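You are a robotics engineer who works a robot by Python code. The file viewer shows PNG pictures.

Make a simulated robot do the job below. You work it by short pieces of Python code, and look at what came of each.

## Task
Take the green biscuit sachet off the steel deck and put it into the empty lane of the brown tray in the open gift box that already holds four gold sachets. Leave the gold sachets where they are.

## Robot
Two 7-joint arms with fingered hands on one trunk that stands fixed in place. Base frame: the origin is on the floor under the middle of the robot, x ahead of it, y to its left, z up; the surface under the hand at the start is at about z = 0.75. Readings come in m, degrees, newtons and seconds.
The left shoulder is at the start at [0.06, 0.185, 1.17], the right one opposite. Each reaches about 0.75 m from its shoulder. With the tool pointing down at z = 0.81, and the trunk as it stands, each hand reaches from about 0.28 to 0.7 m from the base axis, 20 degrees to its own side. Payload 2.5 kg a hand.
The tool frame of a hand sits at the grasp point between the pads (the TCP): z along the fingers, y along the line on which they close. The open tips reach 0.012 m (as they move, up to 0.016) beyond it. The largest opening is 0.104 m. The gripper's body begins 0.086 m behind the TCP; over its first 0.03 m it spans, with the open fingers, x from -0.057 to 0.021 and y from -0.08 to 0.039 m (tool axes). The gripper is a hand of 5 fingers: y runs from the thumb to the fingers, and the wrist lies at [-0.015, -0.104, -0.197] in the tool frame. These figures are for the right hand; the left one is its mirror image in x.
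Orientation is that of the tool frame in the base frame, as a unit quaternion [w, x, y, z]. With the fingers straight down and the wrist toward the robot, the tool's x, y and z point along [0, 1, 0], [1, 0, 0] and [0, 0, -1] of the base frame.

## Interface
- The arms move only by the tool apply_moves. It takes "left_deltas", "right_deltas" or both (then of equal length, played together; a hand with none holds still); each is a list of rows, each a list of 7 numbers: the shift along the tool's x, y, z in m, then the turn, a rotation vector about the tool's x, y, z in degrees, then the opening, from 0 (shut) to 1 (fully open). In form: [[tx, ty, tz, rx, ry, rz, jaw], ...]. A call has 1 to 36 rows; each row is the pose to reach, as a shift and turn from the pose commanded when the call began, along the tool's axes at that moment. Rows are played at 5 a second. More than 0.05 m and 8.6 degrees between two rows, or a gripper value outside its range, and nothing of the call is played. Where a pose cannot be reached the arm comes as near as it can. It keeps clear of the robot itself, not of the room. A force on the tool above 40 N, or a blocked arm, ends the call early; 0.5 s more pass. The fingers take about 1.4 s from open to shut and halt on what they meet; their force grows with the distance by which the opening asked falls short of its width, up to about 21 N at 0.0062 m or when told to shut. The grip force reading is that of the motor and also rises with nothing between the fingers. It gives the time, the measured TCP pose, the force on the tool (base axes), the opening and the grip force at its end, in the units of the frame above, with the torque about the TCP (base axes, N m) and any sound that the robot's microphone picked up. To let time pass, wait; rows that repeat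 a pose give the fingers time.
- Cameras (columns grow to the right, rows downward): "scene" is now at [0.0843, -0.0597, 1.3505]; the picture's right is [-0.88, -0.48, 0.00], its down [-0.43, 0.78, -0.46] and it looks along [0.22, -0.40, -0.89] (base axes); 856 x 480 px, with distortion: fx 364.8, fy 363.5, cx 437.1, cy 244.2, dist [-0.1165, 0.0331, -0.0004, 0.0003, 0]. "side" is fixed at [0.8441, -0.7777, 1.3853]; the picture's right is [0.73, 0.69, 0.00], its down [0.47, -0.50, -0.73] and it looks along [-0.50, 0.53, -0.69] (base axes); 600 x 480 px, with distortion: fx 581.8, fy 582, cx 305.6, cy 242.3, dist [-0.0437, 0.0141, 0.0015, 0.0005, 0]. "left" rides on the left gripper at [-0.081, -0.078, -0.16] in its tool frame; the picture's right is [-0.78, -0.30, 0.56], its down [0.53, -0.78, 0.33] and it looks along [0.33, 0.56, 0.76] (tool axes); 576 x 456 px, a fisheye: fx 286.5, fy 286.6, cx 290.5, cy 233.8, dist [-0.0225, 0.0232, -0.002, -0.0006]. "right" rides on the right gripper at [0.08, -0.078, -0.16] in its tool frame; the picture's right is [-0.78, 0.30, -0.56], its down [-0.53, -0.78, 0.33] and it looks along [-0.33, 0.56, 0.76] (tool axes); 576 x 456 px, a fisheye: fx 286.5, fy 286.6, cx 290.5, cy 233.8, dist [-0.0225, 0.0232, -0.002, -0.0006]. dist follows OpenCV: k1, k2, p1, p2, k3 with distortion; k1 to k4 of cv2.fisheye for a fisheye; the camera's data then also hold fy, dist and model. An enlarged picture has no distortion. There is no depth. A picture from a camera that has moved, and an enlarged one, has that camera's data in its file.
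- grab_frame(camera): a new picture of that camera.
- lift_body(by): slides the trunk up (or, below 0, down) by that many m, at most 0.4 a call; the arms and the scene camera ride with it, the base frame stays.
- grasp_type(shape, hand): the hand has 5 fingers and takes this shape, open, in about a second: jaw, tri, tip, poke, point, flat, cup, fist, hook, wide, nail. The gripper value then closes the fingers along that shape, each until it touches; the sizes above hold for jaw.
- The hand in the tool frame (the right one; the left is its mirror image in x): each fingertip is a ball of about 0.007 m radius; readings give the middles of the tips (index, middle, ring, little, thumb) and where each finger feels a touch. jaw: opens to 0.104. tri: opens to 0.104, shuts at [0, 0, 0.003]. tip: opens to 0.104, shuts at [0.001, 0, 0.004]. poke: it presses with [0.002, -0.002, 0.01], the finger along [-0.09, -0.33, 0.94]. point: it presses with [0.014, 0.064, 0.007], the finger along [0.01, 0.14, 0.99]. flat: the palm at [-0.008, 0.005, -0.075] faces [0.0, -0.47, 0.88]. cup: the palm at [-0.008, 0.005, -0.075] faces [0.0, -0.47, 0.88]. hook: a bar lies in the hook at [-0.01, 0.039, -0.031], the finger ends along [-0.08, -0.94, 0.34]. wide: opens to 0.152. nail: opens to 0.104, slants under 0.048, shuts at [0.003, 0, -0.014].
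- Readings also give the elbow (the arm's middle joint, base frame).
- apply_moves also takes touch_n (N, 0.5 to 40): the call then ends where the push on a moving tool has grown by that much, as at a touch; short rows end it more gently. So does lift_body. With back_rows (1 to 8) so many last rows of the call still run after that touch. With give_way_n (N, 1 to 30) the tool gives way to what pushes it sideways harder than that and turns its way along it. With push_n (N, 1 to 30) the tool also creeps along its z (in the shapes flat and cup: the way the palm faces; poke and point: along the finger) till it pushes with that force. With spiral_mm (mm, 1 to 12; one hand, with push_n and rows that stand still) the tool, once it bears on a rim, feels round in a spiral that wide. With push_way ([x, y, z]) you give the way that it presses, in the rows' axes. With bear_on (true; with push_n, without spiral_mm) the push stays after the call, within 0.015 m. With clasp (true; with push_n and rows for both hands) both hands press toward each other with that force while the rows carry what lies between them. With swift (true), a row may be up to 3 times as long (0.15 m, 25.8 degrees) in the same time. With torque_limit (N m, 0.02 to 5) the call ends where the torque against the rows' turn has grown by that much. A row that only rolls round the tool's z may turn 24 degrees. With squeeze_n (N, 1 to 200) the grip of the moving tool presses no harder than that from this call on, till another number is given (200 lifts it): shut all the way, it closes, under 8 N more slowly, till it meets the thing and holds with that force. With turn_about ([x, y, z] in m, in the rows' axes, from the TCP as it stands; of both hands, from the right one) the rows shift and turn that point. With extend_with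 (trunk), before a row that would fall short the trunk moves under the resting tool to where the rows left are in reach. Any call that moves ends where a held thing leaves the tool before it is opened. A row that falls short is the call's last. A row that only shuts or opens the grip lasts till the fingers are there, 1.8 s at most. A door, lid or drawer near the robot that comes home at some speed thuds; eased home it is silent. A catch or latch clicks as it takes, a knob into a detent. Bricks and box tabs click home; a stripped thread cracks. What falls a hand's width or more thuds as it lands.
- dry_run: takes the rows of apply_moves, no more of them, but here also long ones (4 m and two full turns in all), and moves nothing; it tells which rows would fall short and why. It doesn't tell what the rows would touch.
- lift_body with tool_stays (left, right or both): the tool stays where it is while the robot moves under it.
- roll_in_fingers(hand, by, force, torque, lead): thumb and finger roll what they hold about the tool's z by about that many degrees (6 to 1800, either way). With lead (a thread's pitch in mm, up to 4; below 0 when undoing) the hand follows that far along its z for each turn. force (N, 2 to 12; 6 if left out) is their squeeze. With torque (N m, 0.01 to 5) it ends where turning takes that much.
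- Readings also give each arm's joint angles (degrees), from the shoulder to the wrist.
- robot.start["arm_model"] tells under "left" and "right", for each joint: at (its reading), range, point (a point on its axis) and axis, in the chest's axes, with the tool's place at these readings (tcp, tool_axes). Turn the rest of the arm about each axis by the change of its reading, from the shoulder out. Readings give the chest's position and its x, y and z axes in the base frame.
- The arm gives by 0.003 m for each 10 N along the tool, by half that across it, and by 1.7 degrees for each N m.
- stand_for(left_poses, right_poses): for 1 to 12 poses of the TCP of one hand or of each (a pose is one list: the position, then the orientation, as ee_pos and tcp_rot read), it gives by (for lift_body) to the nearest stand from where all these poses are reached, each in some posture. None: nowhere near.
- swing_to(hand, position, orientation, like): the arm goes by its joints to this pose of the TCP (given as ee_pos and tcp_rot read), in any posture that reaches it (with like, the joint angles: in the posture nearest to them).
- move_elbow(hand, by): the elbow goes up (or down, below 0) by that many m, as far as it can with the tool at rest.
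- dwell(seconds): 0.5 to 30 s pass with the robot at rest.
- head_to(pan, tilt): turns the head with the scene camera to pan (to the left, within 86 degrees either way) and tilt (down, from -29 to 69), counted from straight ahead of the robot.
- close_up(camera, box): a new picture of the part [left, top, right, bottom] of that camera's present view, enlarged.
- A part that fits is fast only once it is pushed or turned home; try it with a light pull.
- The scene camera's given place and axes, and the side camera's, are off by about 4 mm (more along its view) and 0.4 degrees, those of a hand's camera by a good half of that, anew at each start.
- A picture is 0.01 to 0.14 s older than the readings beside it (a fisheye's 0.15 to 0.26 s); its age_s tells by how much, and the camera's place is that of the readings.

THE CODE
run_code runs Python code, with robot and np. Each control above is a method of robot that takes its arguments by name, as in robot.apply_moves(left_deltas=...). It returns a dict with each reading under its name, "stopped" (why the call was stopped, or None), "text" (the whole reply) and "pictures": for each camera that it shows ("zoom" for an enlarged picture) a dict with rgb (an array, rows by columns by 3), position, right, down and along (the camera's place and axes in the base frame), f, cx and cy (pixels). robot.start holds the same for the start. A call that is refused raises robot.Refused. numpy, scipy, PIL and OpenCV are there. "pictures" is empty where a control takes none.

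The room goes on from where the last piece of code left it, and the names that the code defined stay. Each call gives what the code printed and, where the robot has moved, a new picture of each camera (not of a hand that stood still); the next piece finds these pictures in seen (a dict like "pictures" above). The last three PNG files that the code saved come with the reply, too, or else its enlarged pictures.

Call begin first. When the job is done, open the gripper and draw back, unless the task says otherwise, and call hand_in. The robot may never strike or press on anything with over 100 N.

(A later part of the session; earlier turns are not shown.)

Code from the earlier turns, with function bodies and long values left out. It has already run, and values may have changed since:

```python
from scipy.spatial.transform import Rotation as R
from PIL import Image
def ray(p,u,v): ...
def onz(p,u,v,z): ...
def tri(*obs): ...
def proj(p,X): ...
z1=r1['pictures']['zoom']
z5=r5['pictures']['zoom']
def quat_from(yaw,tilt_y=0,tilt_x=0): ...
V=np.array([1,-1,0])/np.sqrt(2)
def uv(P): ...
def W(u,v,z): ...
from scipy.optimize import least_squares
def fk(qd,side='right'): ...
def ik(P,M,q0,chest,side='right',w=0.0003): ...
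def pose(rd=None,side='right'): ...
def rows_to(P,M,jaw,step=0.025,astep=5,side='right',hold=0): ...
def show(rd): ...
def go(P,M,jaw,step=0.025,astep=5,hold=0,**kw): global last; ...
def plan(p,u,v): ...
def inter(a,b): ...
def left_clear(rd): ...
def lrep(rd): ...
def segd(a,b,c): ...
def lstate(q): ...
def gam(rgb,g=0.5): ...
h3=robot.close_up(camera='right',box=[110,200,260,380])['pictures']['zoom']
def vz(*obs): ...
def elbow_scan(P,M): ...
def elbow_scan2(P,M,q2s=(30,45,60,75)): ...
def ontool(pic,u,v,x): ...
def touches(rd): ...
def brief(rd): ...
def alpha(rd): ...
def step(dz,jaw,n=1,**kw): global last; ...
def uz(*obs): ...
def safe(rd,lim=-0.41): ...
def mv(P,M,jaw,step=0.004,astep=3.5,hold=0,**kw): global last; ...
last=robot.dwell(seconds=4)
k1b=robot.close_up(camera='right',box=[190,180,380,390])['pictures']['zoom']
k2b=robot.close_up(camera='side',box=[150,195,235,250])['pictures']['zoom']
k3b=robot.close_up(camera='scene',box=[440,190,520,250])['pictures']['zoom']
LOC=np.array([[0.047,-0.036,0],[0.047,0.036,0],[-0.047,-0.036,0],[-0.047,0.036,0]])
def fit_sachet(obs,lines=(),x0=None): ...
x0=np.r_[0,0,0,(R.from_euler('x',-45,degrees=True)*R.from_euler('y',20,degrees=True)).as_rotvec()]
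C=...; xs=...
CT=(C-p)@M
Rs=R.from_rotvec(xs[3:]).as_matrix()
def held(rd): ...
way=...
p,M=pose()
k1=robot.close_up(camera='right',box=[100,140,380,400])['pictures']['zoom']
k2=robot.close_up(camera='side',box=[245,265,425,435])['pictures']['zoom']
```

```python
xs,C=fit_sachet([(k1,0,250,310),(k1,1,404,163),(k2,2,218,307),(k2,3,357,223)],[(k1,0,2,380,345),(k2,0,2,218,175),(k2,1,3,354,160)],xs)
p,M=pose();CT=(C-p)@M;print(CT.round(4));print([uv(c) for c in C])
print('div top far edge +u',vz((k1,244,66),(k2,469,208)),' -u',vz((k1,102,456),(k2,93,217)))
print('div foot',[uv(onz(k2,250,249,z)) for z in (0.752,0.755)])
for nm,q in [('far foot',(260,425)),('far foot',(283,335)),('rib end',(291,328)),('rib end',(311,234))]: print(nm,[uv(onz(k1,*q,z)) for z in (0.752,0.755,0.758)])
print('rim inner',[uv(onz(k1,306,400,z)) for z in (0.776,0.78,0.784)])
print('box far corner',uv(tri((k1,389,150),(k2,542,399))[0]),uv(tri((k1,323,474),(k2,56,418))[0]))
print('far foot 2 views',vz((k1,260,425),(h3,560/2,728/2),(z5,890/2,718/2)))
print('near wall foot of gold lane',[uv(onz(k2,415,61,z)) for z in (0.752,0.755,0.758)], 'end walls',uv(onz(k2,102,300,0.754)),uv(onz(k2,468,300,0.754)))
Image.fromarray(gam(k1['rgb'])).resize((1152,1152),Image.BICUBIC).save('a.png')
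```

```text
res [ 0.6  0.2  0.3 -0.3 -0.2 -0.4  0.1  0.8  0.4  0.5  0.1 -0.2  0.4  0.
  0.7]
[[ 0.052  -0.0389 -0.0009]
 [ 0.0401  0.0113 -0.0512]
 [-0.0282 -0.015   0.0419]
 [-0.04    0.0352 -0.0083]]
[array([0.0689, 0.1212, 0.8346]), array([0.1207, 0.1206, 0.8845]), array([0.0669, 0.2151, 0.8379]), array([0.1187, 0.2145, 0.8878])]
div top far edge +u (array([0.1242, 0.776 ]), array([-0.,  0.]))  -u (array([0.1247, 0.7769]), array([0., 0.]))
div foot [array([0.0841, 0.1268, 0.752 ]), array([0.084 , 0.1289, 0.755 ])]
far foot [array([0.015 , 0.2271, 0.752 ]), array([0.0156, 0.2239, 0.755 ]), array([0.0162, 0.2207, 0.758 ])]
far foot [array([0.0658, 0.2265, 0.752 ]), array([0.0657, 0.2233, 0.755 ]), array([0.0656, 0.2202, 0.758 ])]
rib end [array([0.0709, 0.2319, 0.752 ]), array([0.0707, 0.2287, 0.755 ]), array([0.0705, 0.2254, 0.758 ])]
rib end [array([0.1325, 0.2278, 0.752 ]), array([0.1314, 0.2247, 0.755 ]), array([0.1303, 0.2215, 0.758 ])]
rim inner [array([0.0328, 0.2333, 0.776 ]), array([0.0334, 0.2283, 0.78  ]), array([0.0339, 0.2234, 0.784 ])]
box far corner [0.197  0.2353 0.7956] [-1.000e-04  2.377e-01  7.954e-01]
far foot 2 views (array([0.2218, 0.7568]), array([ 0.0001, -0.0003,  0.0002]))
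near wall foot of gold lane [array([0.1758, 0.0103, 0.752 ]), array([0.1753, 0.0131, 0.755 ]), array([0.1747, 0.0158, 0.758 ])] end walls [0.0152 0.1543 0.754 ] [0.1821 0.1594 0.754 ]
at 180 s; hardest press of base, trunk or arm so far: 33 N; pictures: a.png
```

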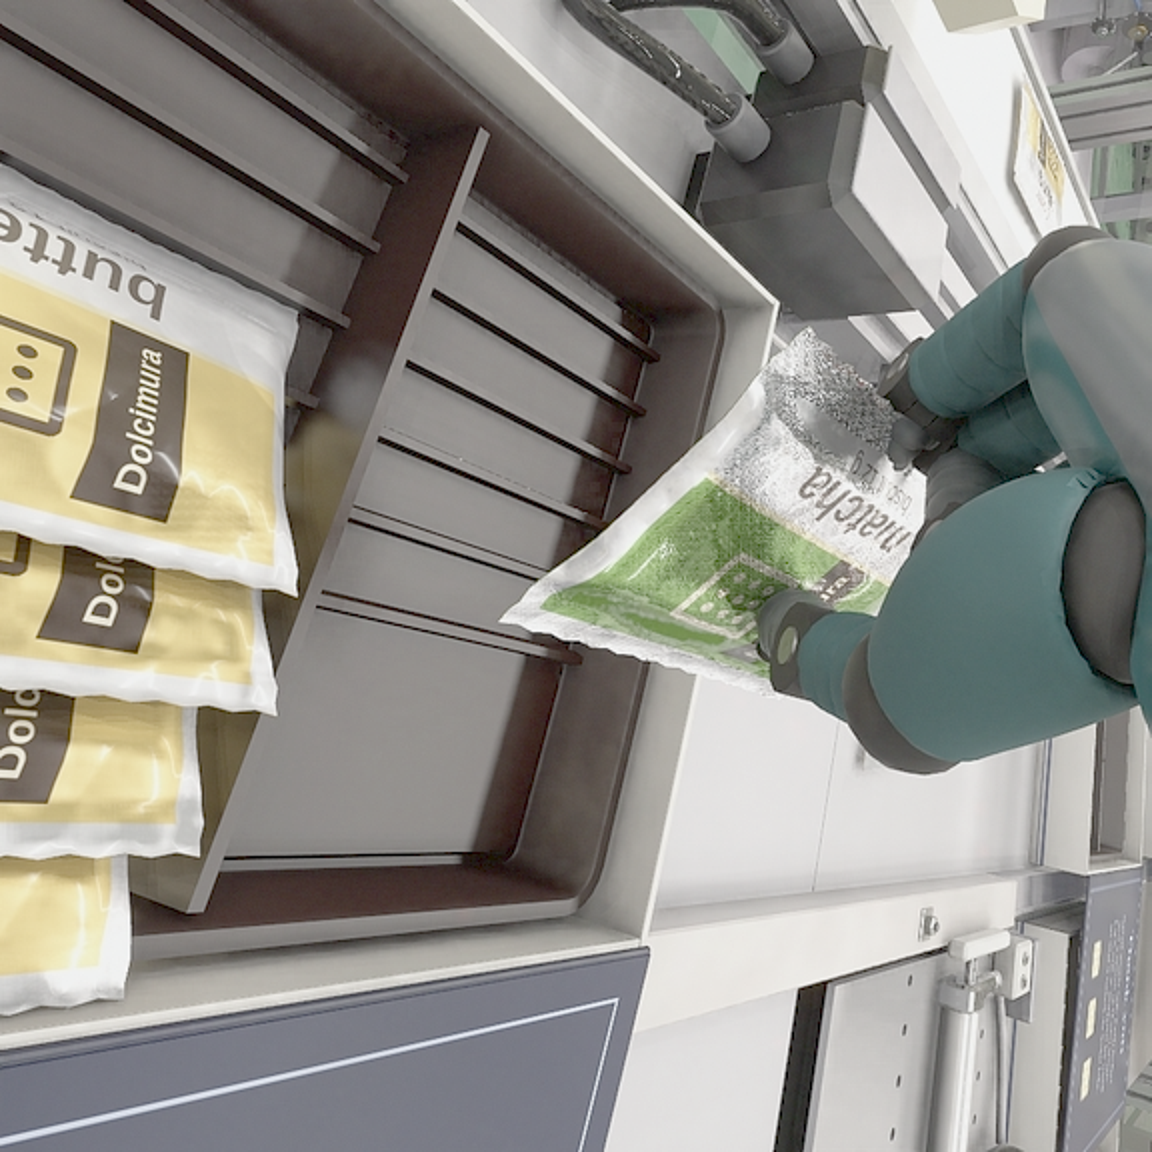

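```python
p,M=pose()
e=M@(CT[2]-CT[0]);e/=np.linalg.norm(e);axr=np.cross(e,V);Mpl=R.from_rotvec(axr/np.linalg.norm(axr)*np.arcsin(np.linalg.norm(axr))).as_matrix()@M
print('turn',np.degrees(np.arcsin(np.linalg.norm(axr))))
low=Mpl@((CT[0]+CT[2])/2)
def tcp_for(u,v,z): return W(u,v,z)-low
print(uv(tcp_for(0.075,0.175,0.755)),robot.dry_run(right_deltas=rows_to(tcp_for(0.075,0.175,0.752),Mpl,0.0,0.01))['text'].split('\n')[0])
ok=mv(tcp_for(0.075,0.175,0.815),Mpl,0.0,0.006,2,hold=1) and mv(tcp_for(0.075,0.175,0.786),Mpl,0.0,0.004,2,hold=1,touch_n=2)
p,M=pose();print([uv(p+M@c) for c in CT])
k1=robot.close_up(camera='right',box=[120,160,380,400])['pictures']['zoom']
k2=robot.close_up(camera='side',box=[265,290,415,430])['pictures']['zoom']
k3=robot.close_up(camera='scene',box=[320,80,430,170])['pictures']['zoom']
```

```text
turn 2.3479399805722103
[0.1008 0.1827 0.7787] every row is in reach
t 180.8  z 0.8396 Fz -0.4 gap 0.0153 grip 5.4 tipy 0.0121 -0.0124  f0 y0.0096 z-0.0004 dz+3.4 h0.8407 f1 y0.0271 z-0.0269 dz-32.7 h0.8660 f4 y-0.0097 z0.0046 dz-3.1 h0.8356 
  uv [0.1018 0.1819 0.8396]  q [46.2, 44.8, -21.9, 51.9, 56.9, -50.5, -56.4] chest 1.1394 left clear 0.0744 right elbow x+y -0.155 
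t 182.8  z 0.811 Fz 0.2 gap 0.0153 grip 5.6 tipy 0.0121 -0.0124  f0 y0.0094 z-0.0001 dz+3.1 h0.8115 f1 y0.0265 z-0.0272 dz-32.4 h0.8377 f4 y-0.0104 z0.0055 dz-4.0 h0.8062 
  uv [0.1009 0.1834 0.811 ]  q [45.1, 42.6, -21.6, 46.8, 58.0, -45.8, -60.8] chest 1.1394 left clear 0.0744 right elbow x+y -0.143 
[array([0.075 , 0.1287, 0.7873]), array([0.127 , 0.1286, 0.8371]), array([0.075 , 0.2227, 0.7874]), array([0.127 , 0.2226, 0.8372])]
at 183 s; hardest press of base, trunk or arm so far: 33 N; pictures: scene, right, side, 287_zoom.png, 288_zoom.png, 289_zoom.png
```

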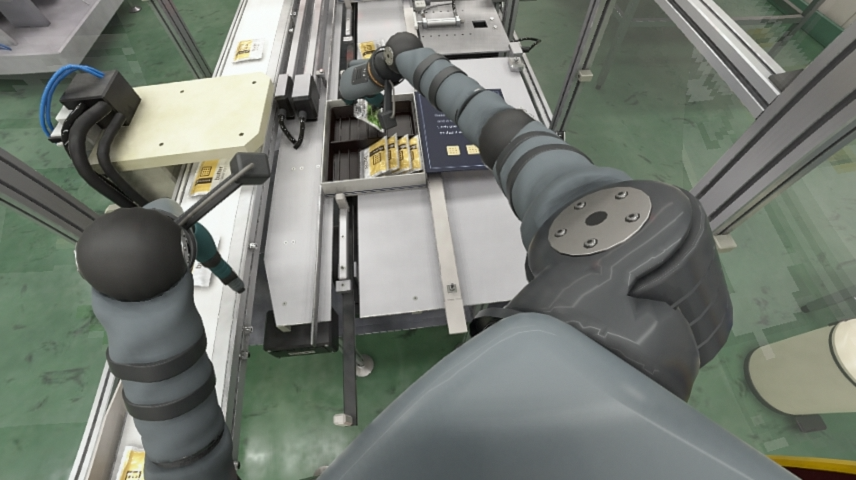

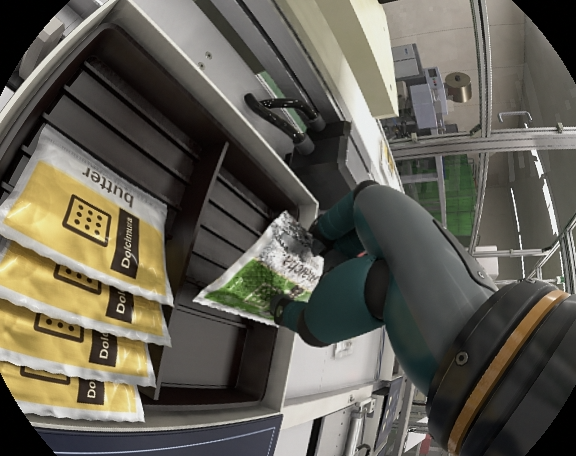

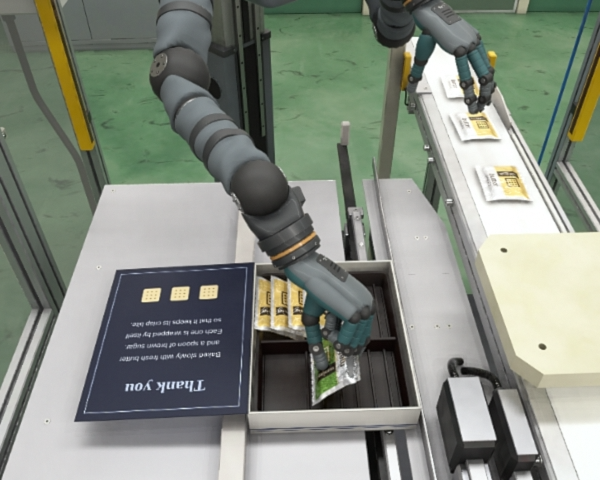

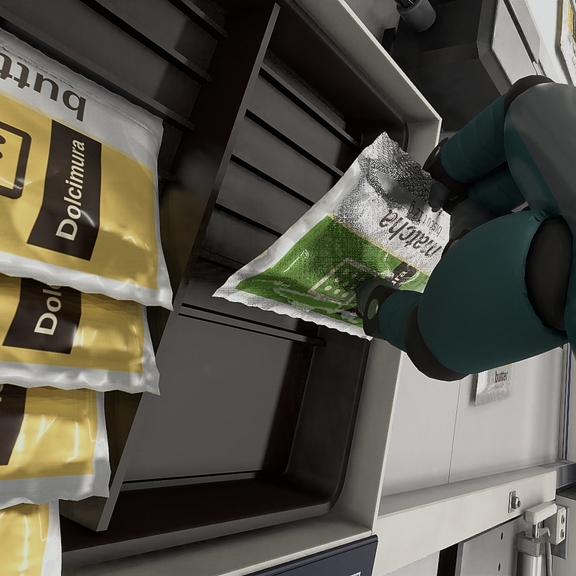

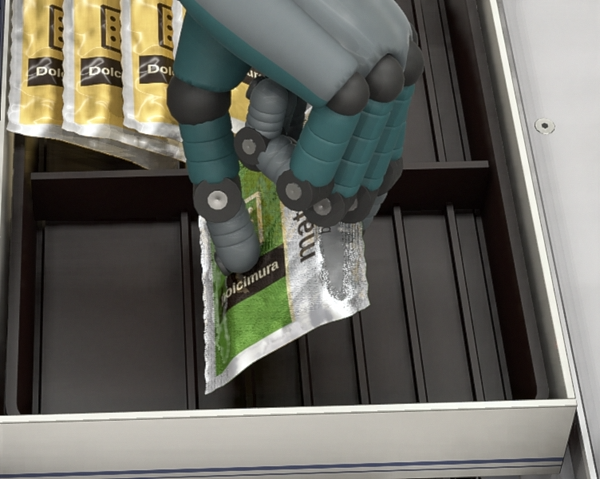

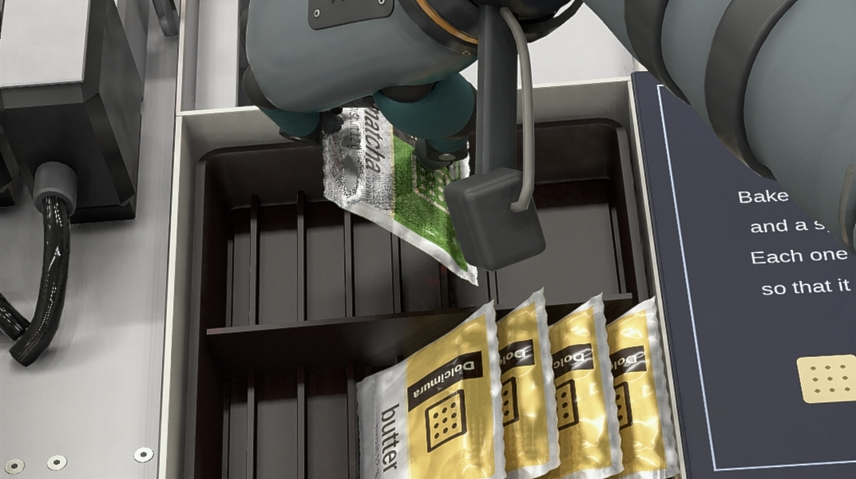

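```python
xs,C=fit_sachet([(k1,0,212,296),(k1,1,386,131),(k2,2,207,394),(k2,3,370,307),(k3,0,478,286),(k3,1,324,198)],[(k1,0,2,370,338)],xs)
p,M=pose();CT=(C-p)@M;print([uv(c) for c in C])
print('div',vz((k1,280,5),(k2,488,167),(k3,208,330)))
low=Mpl@((CT[0]+CT[2])/2)
vmid=0.1748
if 0.126<uv(C[0])[1] and uv(C[2])[1]<0.2255:
    mv(tcp_for(0.0755,vmid,0.750),Mpl,0.0,0.002,2,touch_n=1.2)
    p,M=pose();print([uv(p+M@c) for c in CT],last['right_wrist_force'])
k1=robot.close_up(camera='right',box=[120,160,380,400])['pictures']['zoom']
k2=robot.close_up(camera='side',box=[265,290,415,430])['pictures']['zoom']
k3=robot.close_up(camera='scene',box=[320,80,430,170])['pictures']['zoom']
```

```text
res [ 1.3  0.6  0.5 -0.1  0.3 -0.2 -0.2  0.5  0.3  0.4 -0.1 -0.2 -0.3 -0.3
 -0.1 -0.8 -0.7 -0.3  0.5]
[array([0.075 , 0.1288, 0.7861]), array([0.1273, 0.1295, 0.8355]), array([0.0743, 0.2228, 0.7853]), array([0.1267, 0.2235, 0.8347])]
div (array([0.125 , 0.7776]), array([-0.0008,  0.0001,  0.0008]))
t 186.5 stopped in row 16 (right hand): the force on the tool changed by as much as was asked; the commanded pose now lies on the row's line, as far along as the tool got z 0.7829 Fz 0.0 gap 0.0148 grip 6.2 tipy 0.0103 -0.013  f0 y0.0067 z0.0017 dz+1.1 h0.7816 f1 y0.0259 z-0.0244 dz-35.2 h0.8080 f4 y-0.0100 z0.0054 dz-3.7 h0.7782 
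  uv [0.1003 0.1841 0.7829]  q [45.1, 39.7, -20.8, 39.9, 60.6, -41.5, -67.1] chest 1.1394 left clear 0.0743 right elbow x+y -0.127 
[array([0.0744, 0.1297, 0.7577]), array([0.1264, 0.1302, 0.8075]), array([0.0739, 0.2236, 0.7572]), array([0.126 , 0.2242, 0.8069])] [0.3, 0.5, 0.0]
at 186 s; hardest press of base, trunk or arm so far: 33 N; pictures: scene, right, side, 293_zoom.png, 294_zoom.png, 295_zoom.png
```

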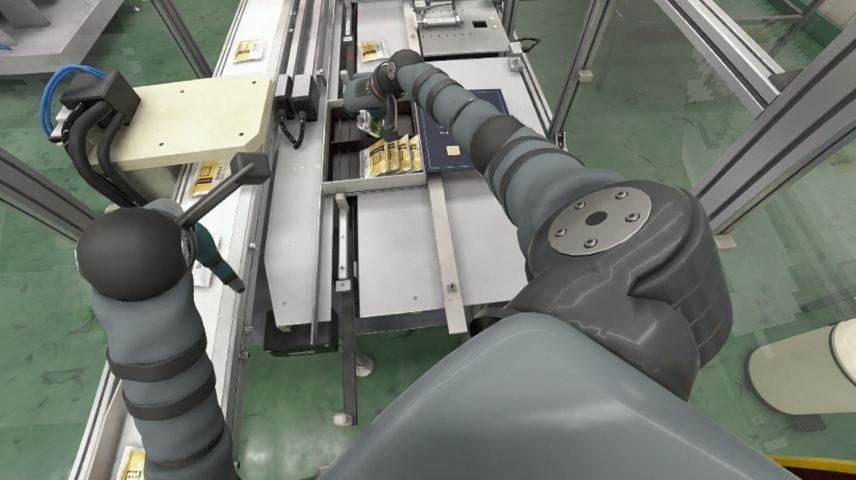

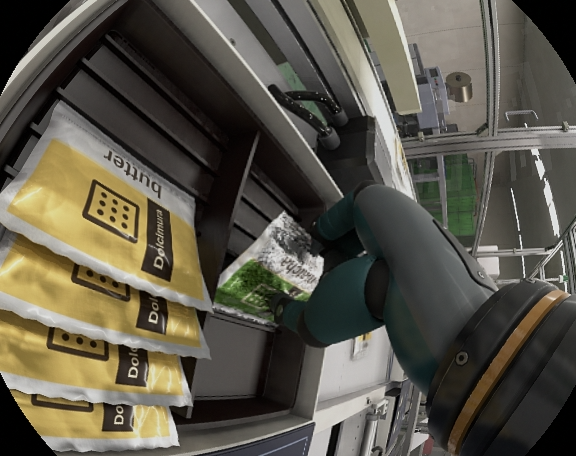

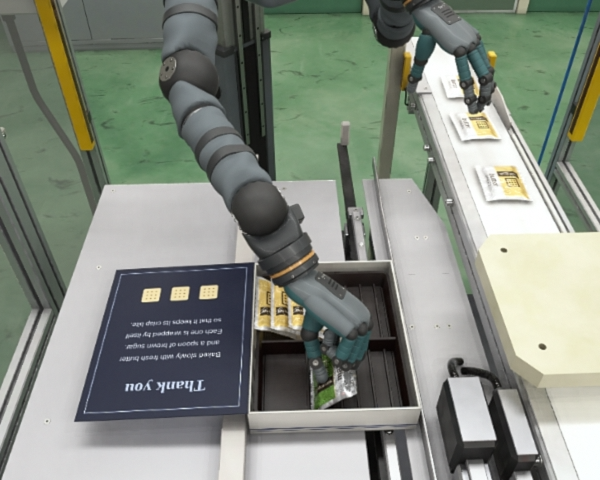

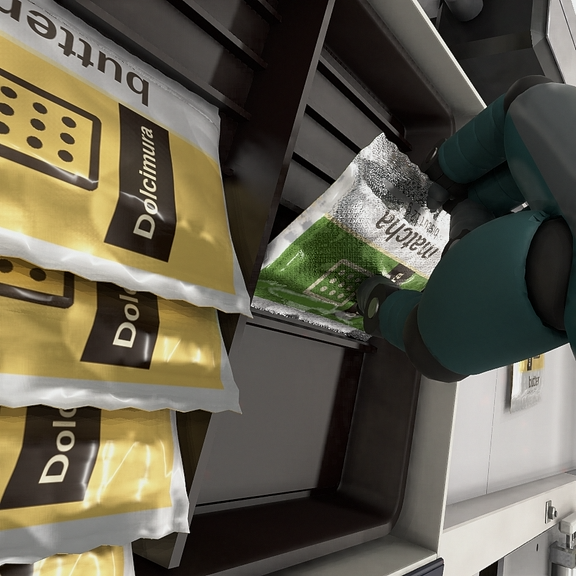

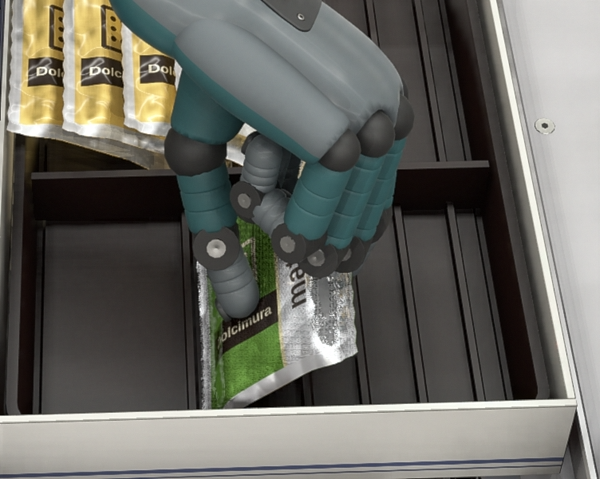

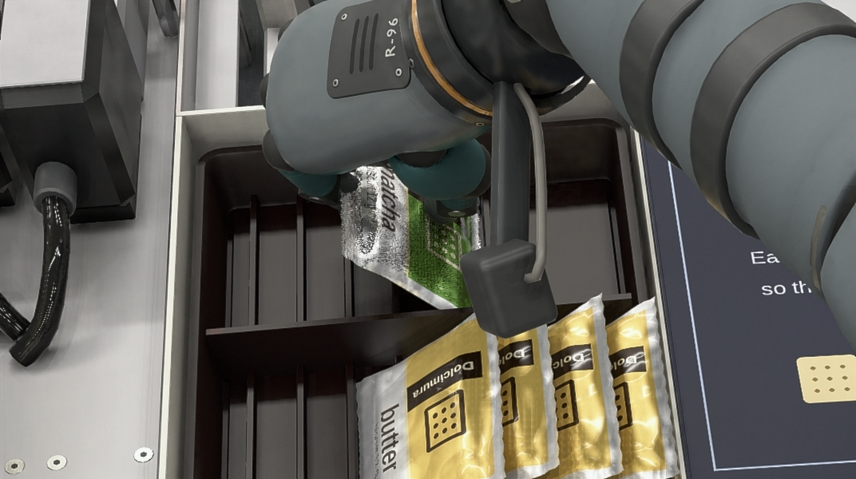

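```python
p,M=pose()
last=robot.apply_moves(right_deltas=rows_to(p-0.0022*V,M,0.0,0.001));alpha(last)
last=robot.apply_moves(right_deltas=[[0,0,0,0,0,0,float(j)] for j in np.linspace(0.12,0.55,12)]);alpha(last);safe(last);print(uv(last['right_ee_pos']))
k1=robot.close_up(camera='right',box=[120,160,380,400])['pictures']['zoom']
k2=robot.close_up(camera='side',box=[265,290,415,430])['pictures']['zoom']
k3=robot.close_up(camera='scene',box=[320,80,430,170])['pictures']['zoom']
```

```text
t 187.4  z 0.7824 Fz 1.6 gap 0.0148 grip 5.9 tipy 0.0103 -0.013  f0 y0.0069 z0.0011 dz+1.7 h0.7813 f1 y0.0257 z-0.0235 dz-36.1 h0.8066 f4 y-0.0098 z0.0062 dz-4.5 h0.7771 
t 191.5  z 0.7823 Fz -0.3 gap 0.0557 grip 0.0 tipy 0.0351 -0.0353  
  q [44.2, 40.1, -20.8, 41.5, 60.2, -41.6, -65.9] chest 1.1394 left clear 0.0744 right elbow x+y -0.13 
[0.1007 0.1816 0.7823]
at 192 s; hardest press of base, trunk or arm so far: 33 N; pictures: scene, right, side, 299_zoom.png, 300_zoom.png, 301_zoom.png
```

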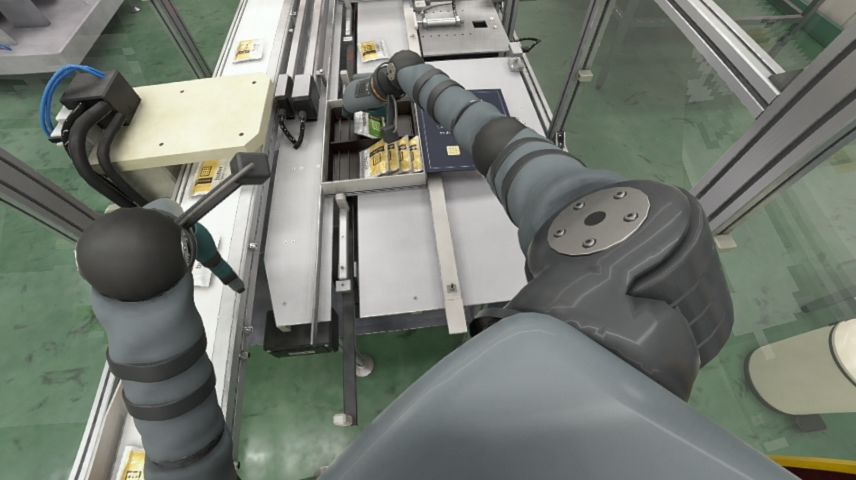

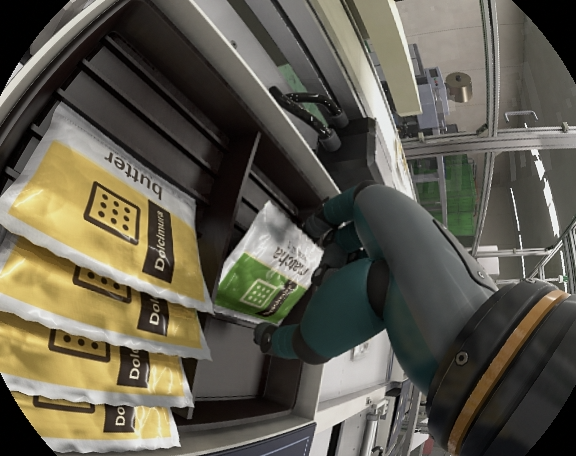

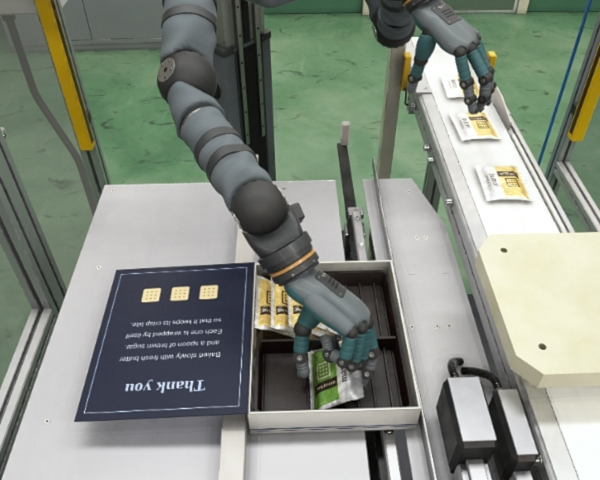

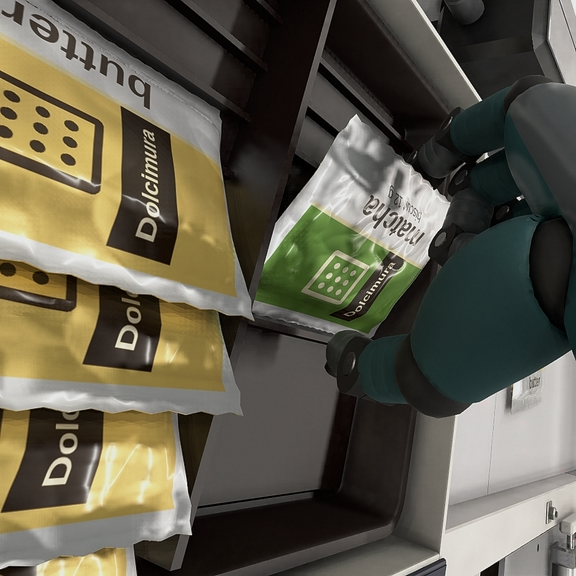

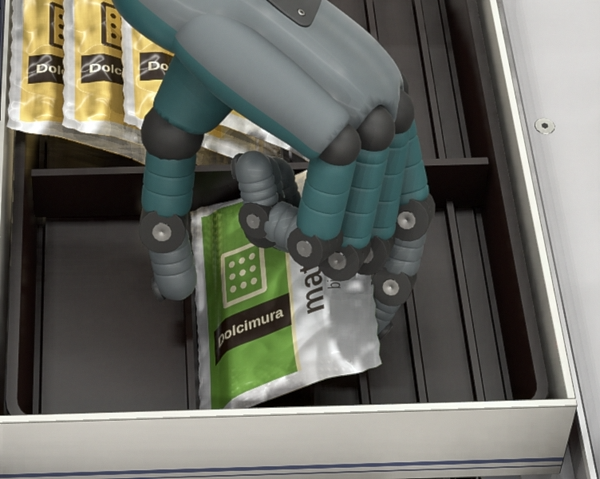

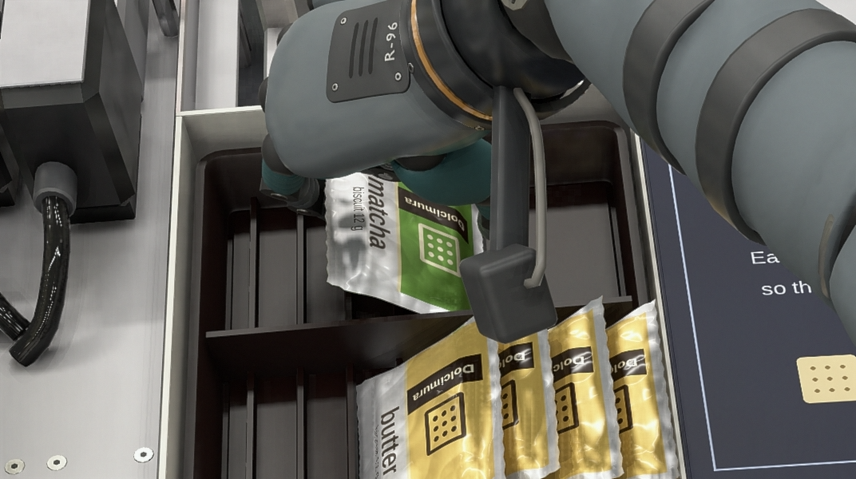

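```python
p,M=pose();d=M.T@np.array([0,0,-0.008])
rows=[list(map(float,np.r_[d*(i+1)/5,0,0,0,0.58+0.015*i])) for i in range(5)]
last=robot.apply_moves(right_deltas=rows,touch_n=2);alpha(last)
last=robot.apply_moves(right_deltas=[[0,0,0,0,0,0,float(j)] for j in np.linspace(0.68,0.9,7)]);alpha(last);safe(last);print(uv(last['right_ee_pos']))
k1=robot.close_up(camera='right',box=[120,160,380,400])['pictures']['zoom']
k2=robot.close_up(camera='side',box=[265,290,415,430])['pictures']['zoom']
```

```text
t 193.6  z 0.7742 Fz 0.1 gap 0.0659 grip 0.0 tipy 0.0399 -0.0414  
t 196.6  z 0.7741 Fz 0.0 gap 0.0936 grip 0.1 tipy 0.0536 -0.055  
  q [44.6, 39.1, -20.7, 39.4, 60.7, -40.6, -67.6] chest 1.1394 left clear 0.0743 right elbow x+y -0.128 
[0.1018 0.1803 0.7741]
at 197 s; hardest press of base, trunk or arm so far: 33 N; pictures: scene, right, side, 305_zoom.png, 306_zoom.png
```

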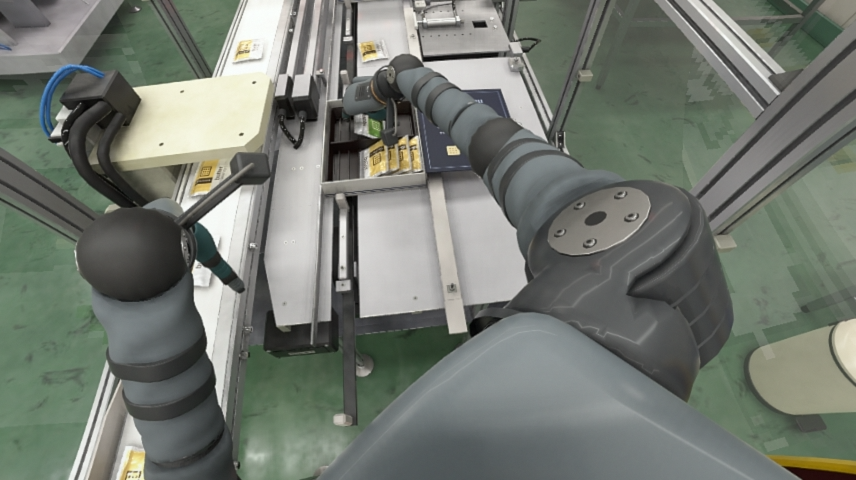

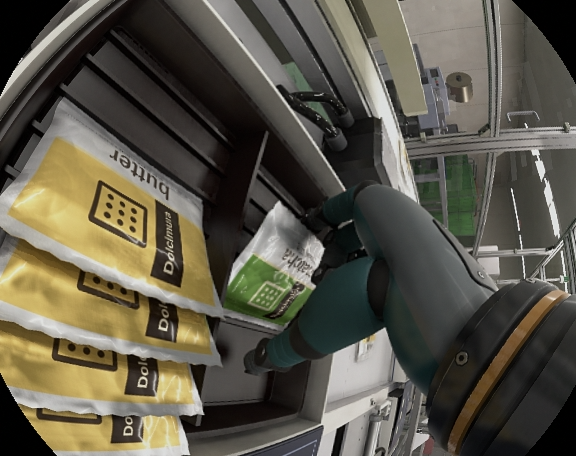

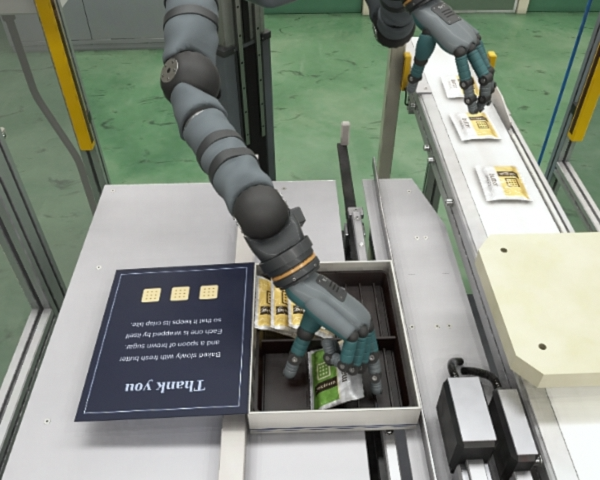

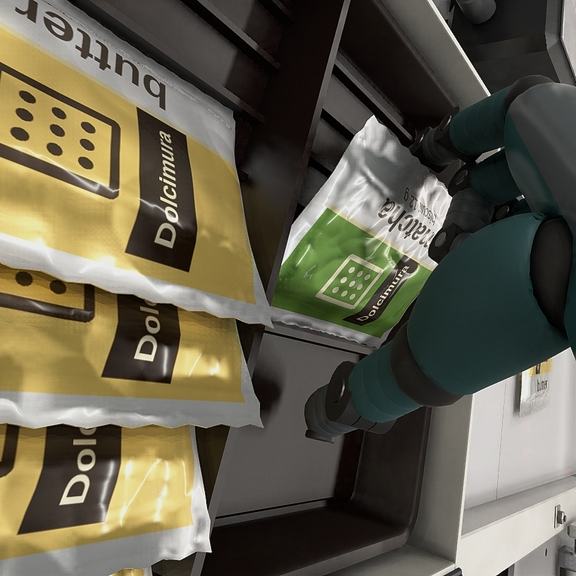

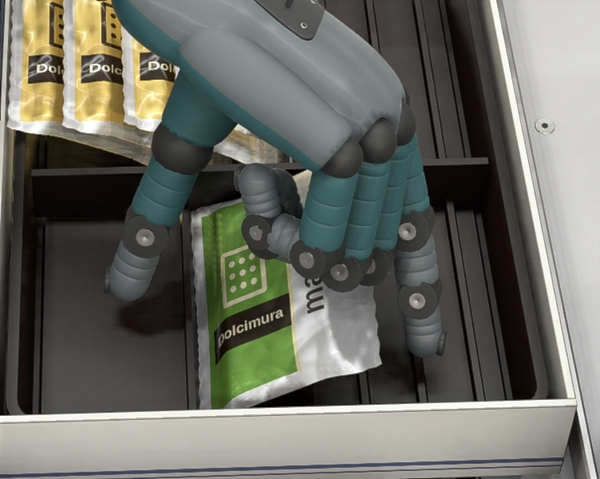

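```python
p,M=pose()
ok=mv(p+[0,0,0.03],M,0.9,0.004) and mv(W(0.085,0.15,0.875),M,0.9,0.01)
k1=robot.close_up(camera='right',box=[130,150,330,370])['pictures']['zoom']
k2=robot.close_up(camera='side',box=[290,330,400,425])['pictures']['zoom']
k3=robot.close_up(camera='scene',box=[335,95,405,150])['pictures']['zoom']
```

```text
t 198.5  z 0.8051 Fz 1.0 gap 0.0937 grip 0.1 tipy 0.0536 -0.055  
  uv [0.101  0.179  0.8051]  q [43.7, 42.4, -20.9, 47.7, 57.9, -45.2, -60.4] chest 1.1394 left clear 0.0744 right elbow x+y -0.145 
t 201.1  z 0.8738 Fz -0.1 gap 0.0937 grip 0.0 tipy 0.0536 -0.055  
  uv [0.0862 0.151  0.8738]  q [36.6, 53.0, -17.7, 72.0, 56.2, -56.1, -44.5] chest 1.1394 left clear 0.0746 right elbow x+y -0.221
at 201 s; hardest press of base, trunk or arm so far: 33 N; pictures: scene, right, side, 312_zoom.png, 313_zoom.png, 314_zoom.png
```

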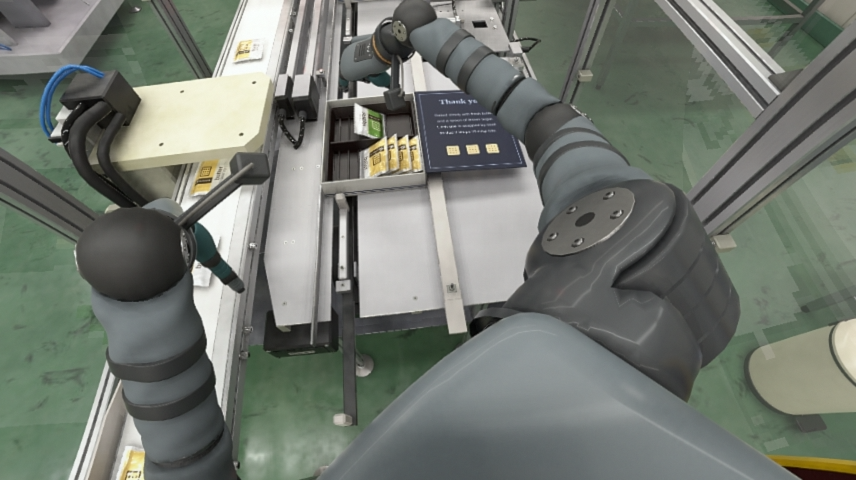

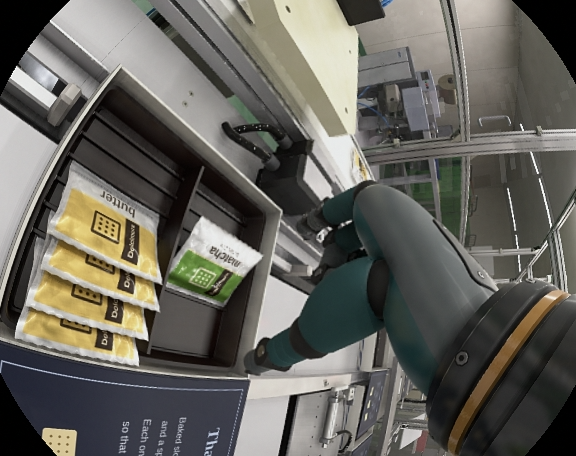

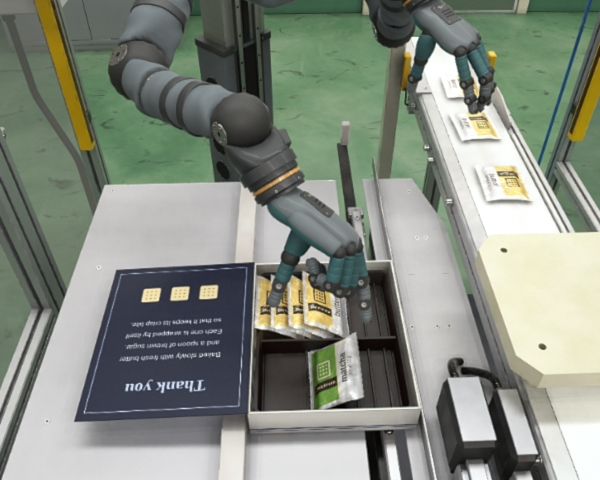

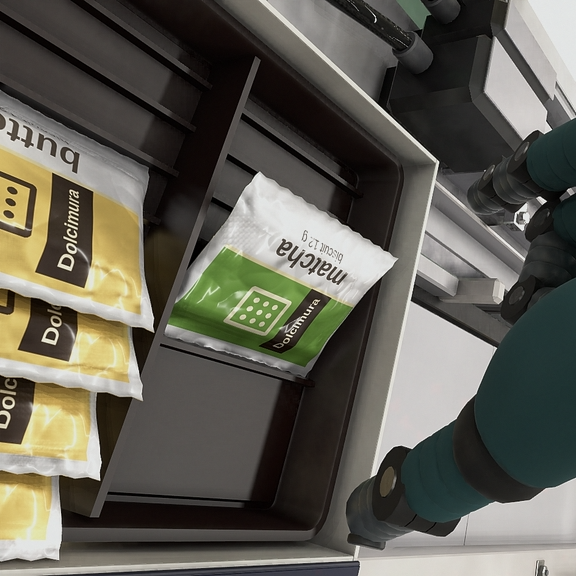

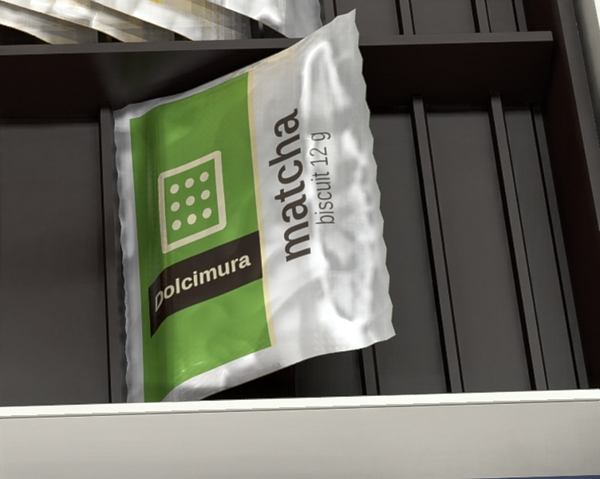

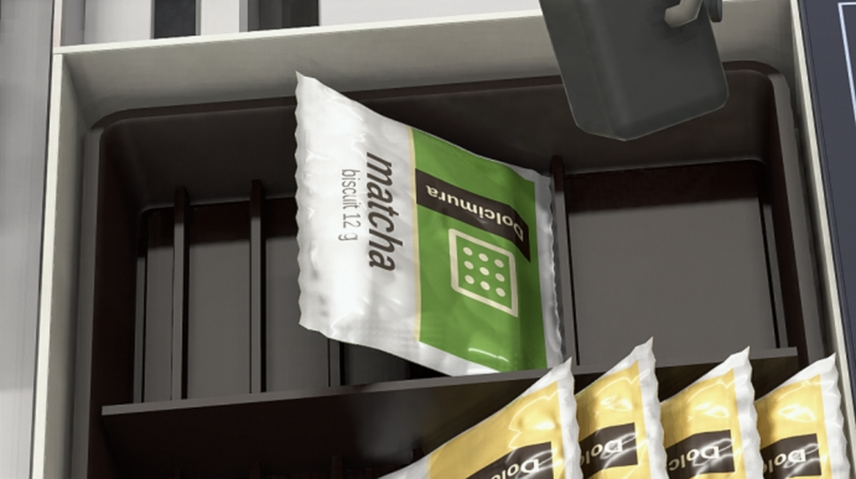

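```python
p,M=pose()
x0=np.r_[M.T@(W(0.105,0.175,0.775)-p),xs[3:]]
xs2,C=fit_sachet([(k1,1,259,172),(k1,3,398,259),(k1,2,305,379),(k2,0,114,112),(k2,1,354,9),(k2,3,395,335),(k3,1,300,325),(k3,3,297,71),(k3,2,553,178)],[],x0)
print([uv(c) for c in C],uv(C.mean(0)))
print('tray rim/divider',vz((k1,259,57),(k2,552,41),(k3,103,406)))
print('slant',np.degrees(np.arcsin((C[1][2]-C[0][2])/0.072)))
```

```text
res [-0.6 -0.4 -0.4 -0.8 -0.5 -0.7  0.6  0.7  0.1  0.3  1.4  0.6  0.8  0.6
  0.   0.5  0.2 -0.1 -0.9 -1.1 -0.2 -0.9 -0.7 -0.3  1.  -0.2  1. ]
[array([0.0729, 0.1269, 0.7576]), array([0.1334, 0.1268, 0.7967]), array([0.0731, 0.2209, 0.7577]), array([0.1336, 0.2208, 0.7967])] [0.1033 0.1739 0.7772]
tray rim/divider (array([0.124, 0.778]), array([-0.0006,  0.0001,  0.0006]))
slant 32.85042098348168
at 201 s; hardest press of base, trunk or arm so far: 33 N; pictures: none, as the robot has not moved
```

```python
ok=mv(W(0.083,0.171,0.83),Mpl,0.6,0.008,2,hold=1) and mv(W(0.083,0.171,0.812),Mpl,0.6,0.004,2,hold=1,touch_n=2)
p,M=pose();tips=np.array(last['right_fingertips']);print('index',uv(p+M@tips[0]),'thumb',uv(p+M@tips[4]))
if ok: mv(W(0.090,0.171,0.790),Mpl,0.6,0.0015,2,touch_n=2.5)
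print(last['right_wrist_force'])
k1=robot.close_up(camera='right',box=[120,160,380,400])['pictures']['zoom']
k2=robot.close_up(camera='side',box=[265,290,415,430])['pictures']['zoom']
```

```text
t 203.1  z 0.8285 Fz -0.3 gap 0.0642 grip 0.1 tipy 0.0384 -0.0391  
  uv [0.0837 0.1722 0.8285]  q [39.5, 47.8, -19.2, 57.8, 58.3, -49.7, -55.2] chest 1.1394 left clear 0.0746 right elbow x+y -0.186 
t 204.5  z 0.8123 Fz -0.3 gap 0.0642 grip 0.0 tipy 0.0384 -0.0391  
  uv [0.0818 0.1702 0.8123]  q [38.2, 46.9, -19.0, 56.1, 58.8, -47.5, -56.8] chest 1.1394 left clear 0.0745 right elbow x+y -0.189 
index [0.1186 0.1814 0.8086] thumb [0.0437 0.1614 0.8094]
t 208.0  z 0.7925 Fz -0.2 gap 0.0642 grip 0.0 tipy 0.0384 -0.0391  
  uv [0.0903 0.1715 0.7925]  q [39.4, 43.7, -19.5, 50.6, 59.1, -44.2, -60.2] chest 1.1394 left clear 0.0744 right elbow x+y -0.165 
[-0.6, -0.1, -0.2]
at 208 s; hardest press of base, trunk or arm so far: 33 N; pictures: scene, right, side, 322_zoom.png, 323_zoom.png
```

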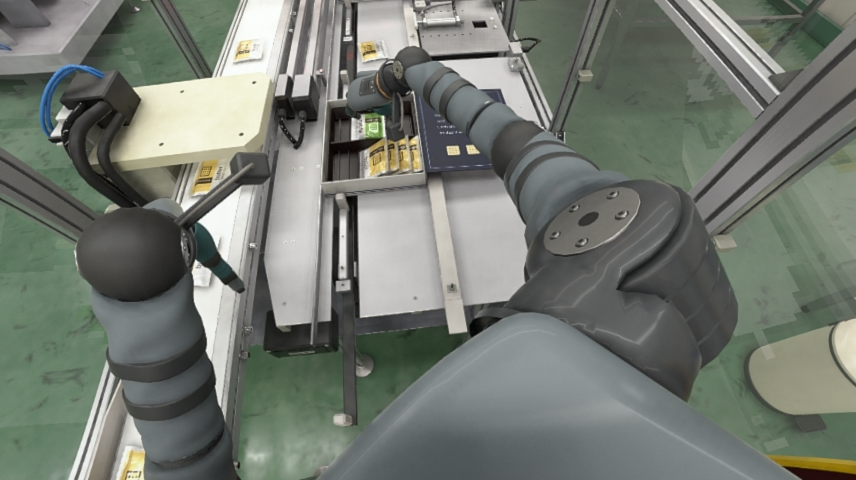

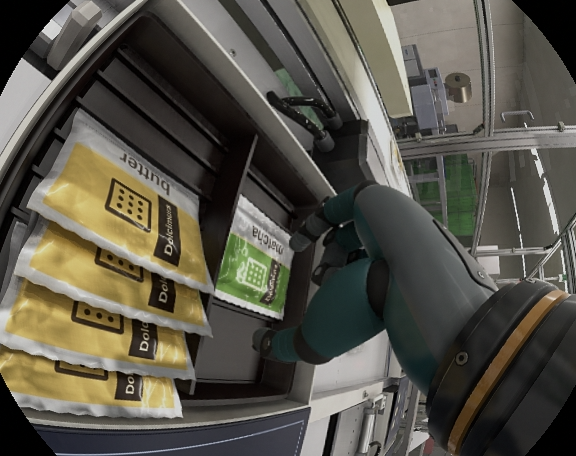

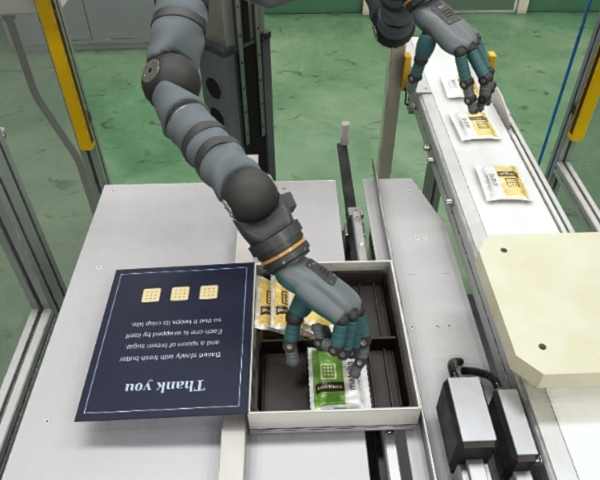

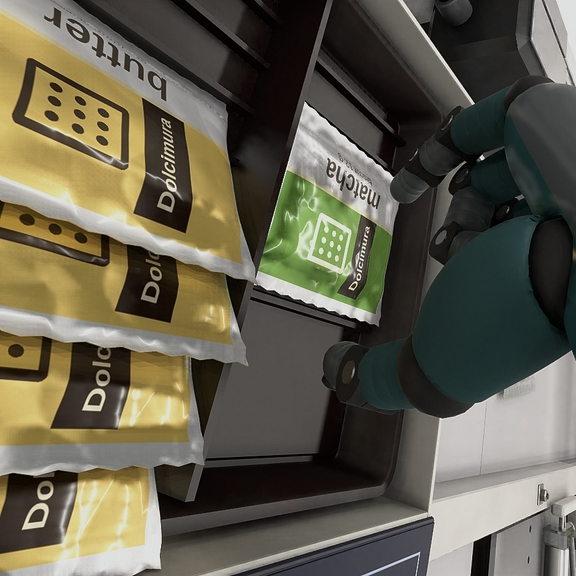

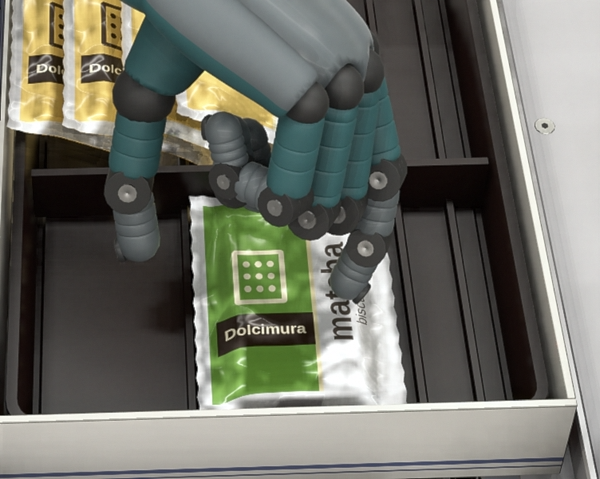

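```python
ok=mv(W(0.09,0.171,0.86),Mpl,0.6,0.01) and mv([0.52,-0.46,0.93],quat_from(20,-25)[1],1.0,0.015) and mv([0.44,-0.46,0.99],quat_from(8,-12)[1],1.0,0.015)
last=robot.dwell(seconds=2);safe(last)
f1=robot.close_up(camera='side',box=[230,240,440,440])['pictures']['zoom']
f2=robot.close_up(camera='scene',box=[310,85,440,200])['pictures']['zoom']
f3=robot.grab_frame(camera='right')['pictures']['right']
Image.fromarray(np.hstack([z1['rgb'],f1['rgb']])).save('cmp.png')
Image.fromarray(f2['rgb']).save('top.png')
```

```text
t 209.9  z 0.8594 Fz -0.8 gap 0.0642 grip 0.1 tipy 0.0384 -0.0391  
  uv [0.0897 0.1707 0.8594]  q [41.7, 48.9, -19.4, 61.7, 56.2, -53.9, -51.4] chest 1.1394 left clear 0.0746 right elbow x+y -0.191 
t 211.7  z 0.9294 Fz 0.3 gap 0.099 grip 0.2 tipy 0.059 -0.0587  
  uv [0.0516 0.1297 0.9294]  q [33.4, 61.1, -12.7, 85.6, 53.8, -67.1, -25.6] chest 1.1394 left clear 0.0747 right elbow x+y -0.268 
t 214.1  z 0.9923 Fz -0.3 gap 0.099 grip 0.1 tipy 0.059 -0.0587  
  uv [-0.0074  0.0712  0.9923]  q [13.4, 76.0, 10.6, 97.6, 70.3, -77.3, -7.8] chest 1.1387 left clear 0.074 right elbow x+y -0.355 
  q [13.5, 76.0, 10.5, 97.6, 70.3, -77.3, -7.8] chest 1.1387 left clear 0.0739 right elbow x+y -0.355
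at 216 s; hardest press of base, trunk or arm so far: 33 N; pictures: scene, right, side, cmp.png, top.png
```

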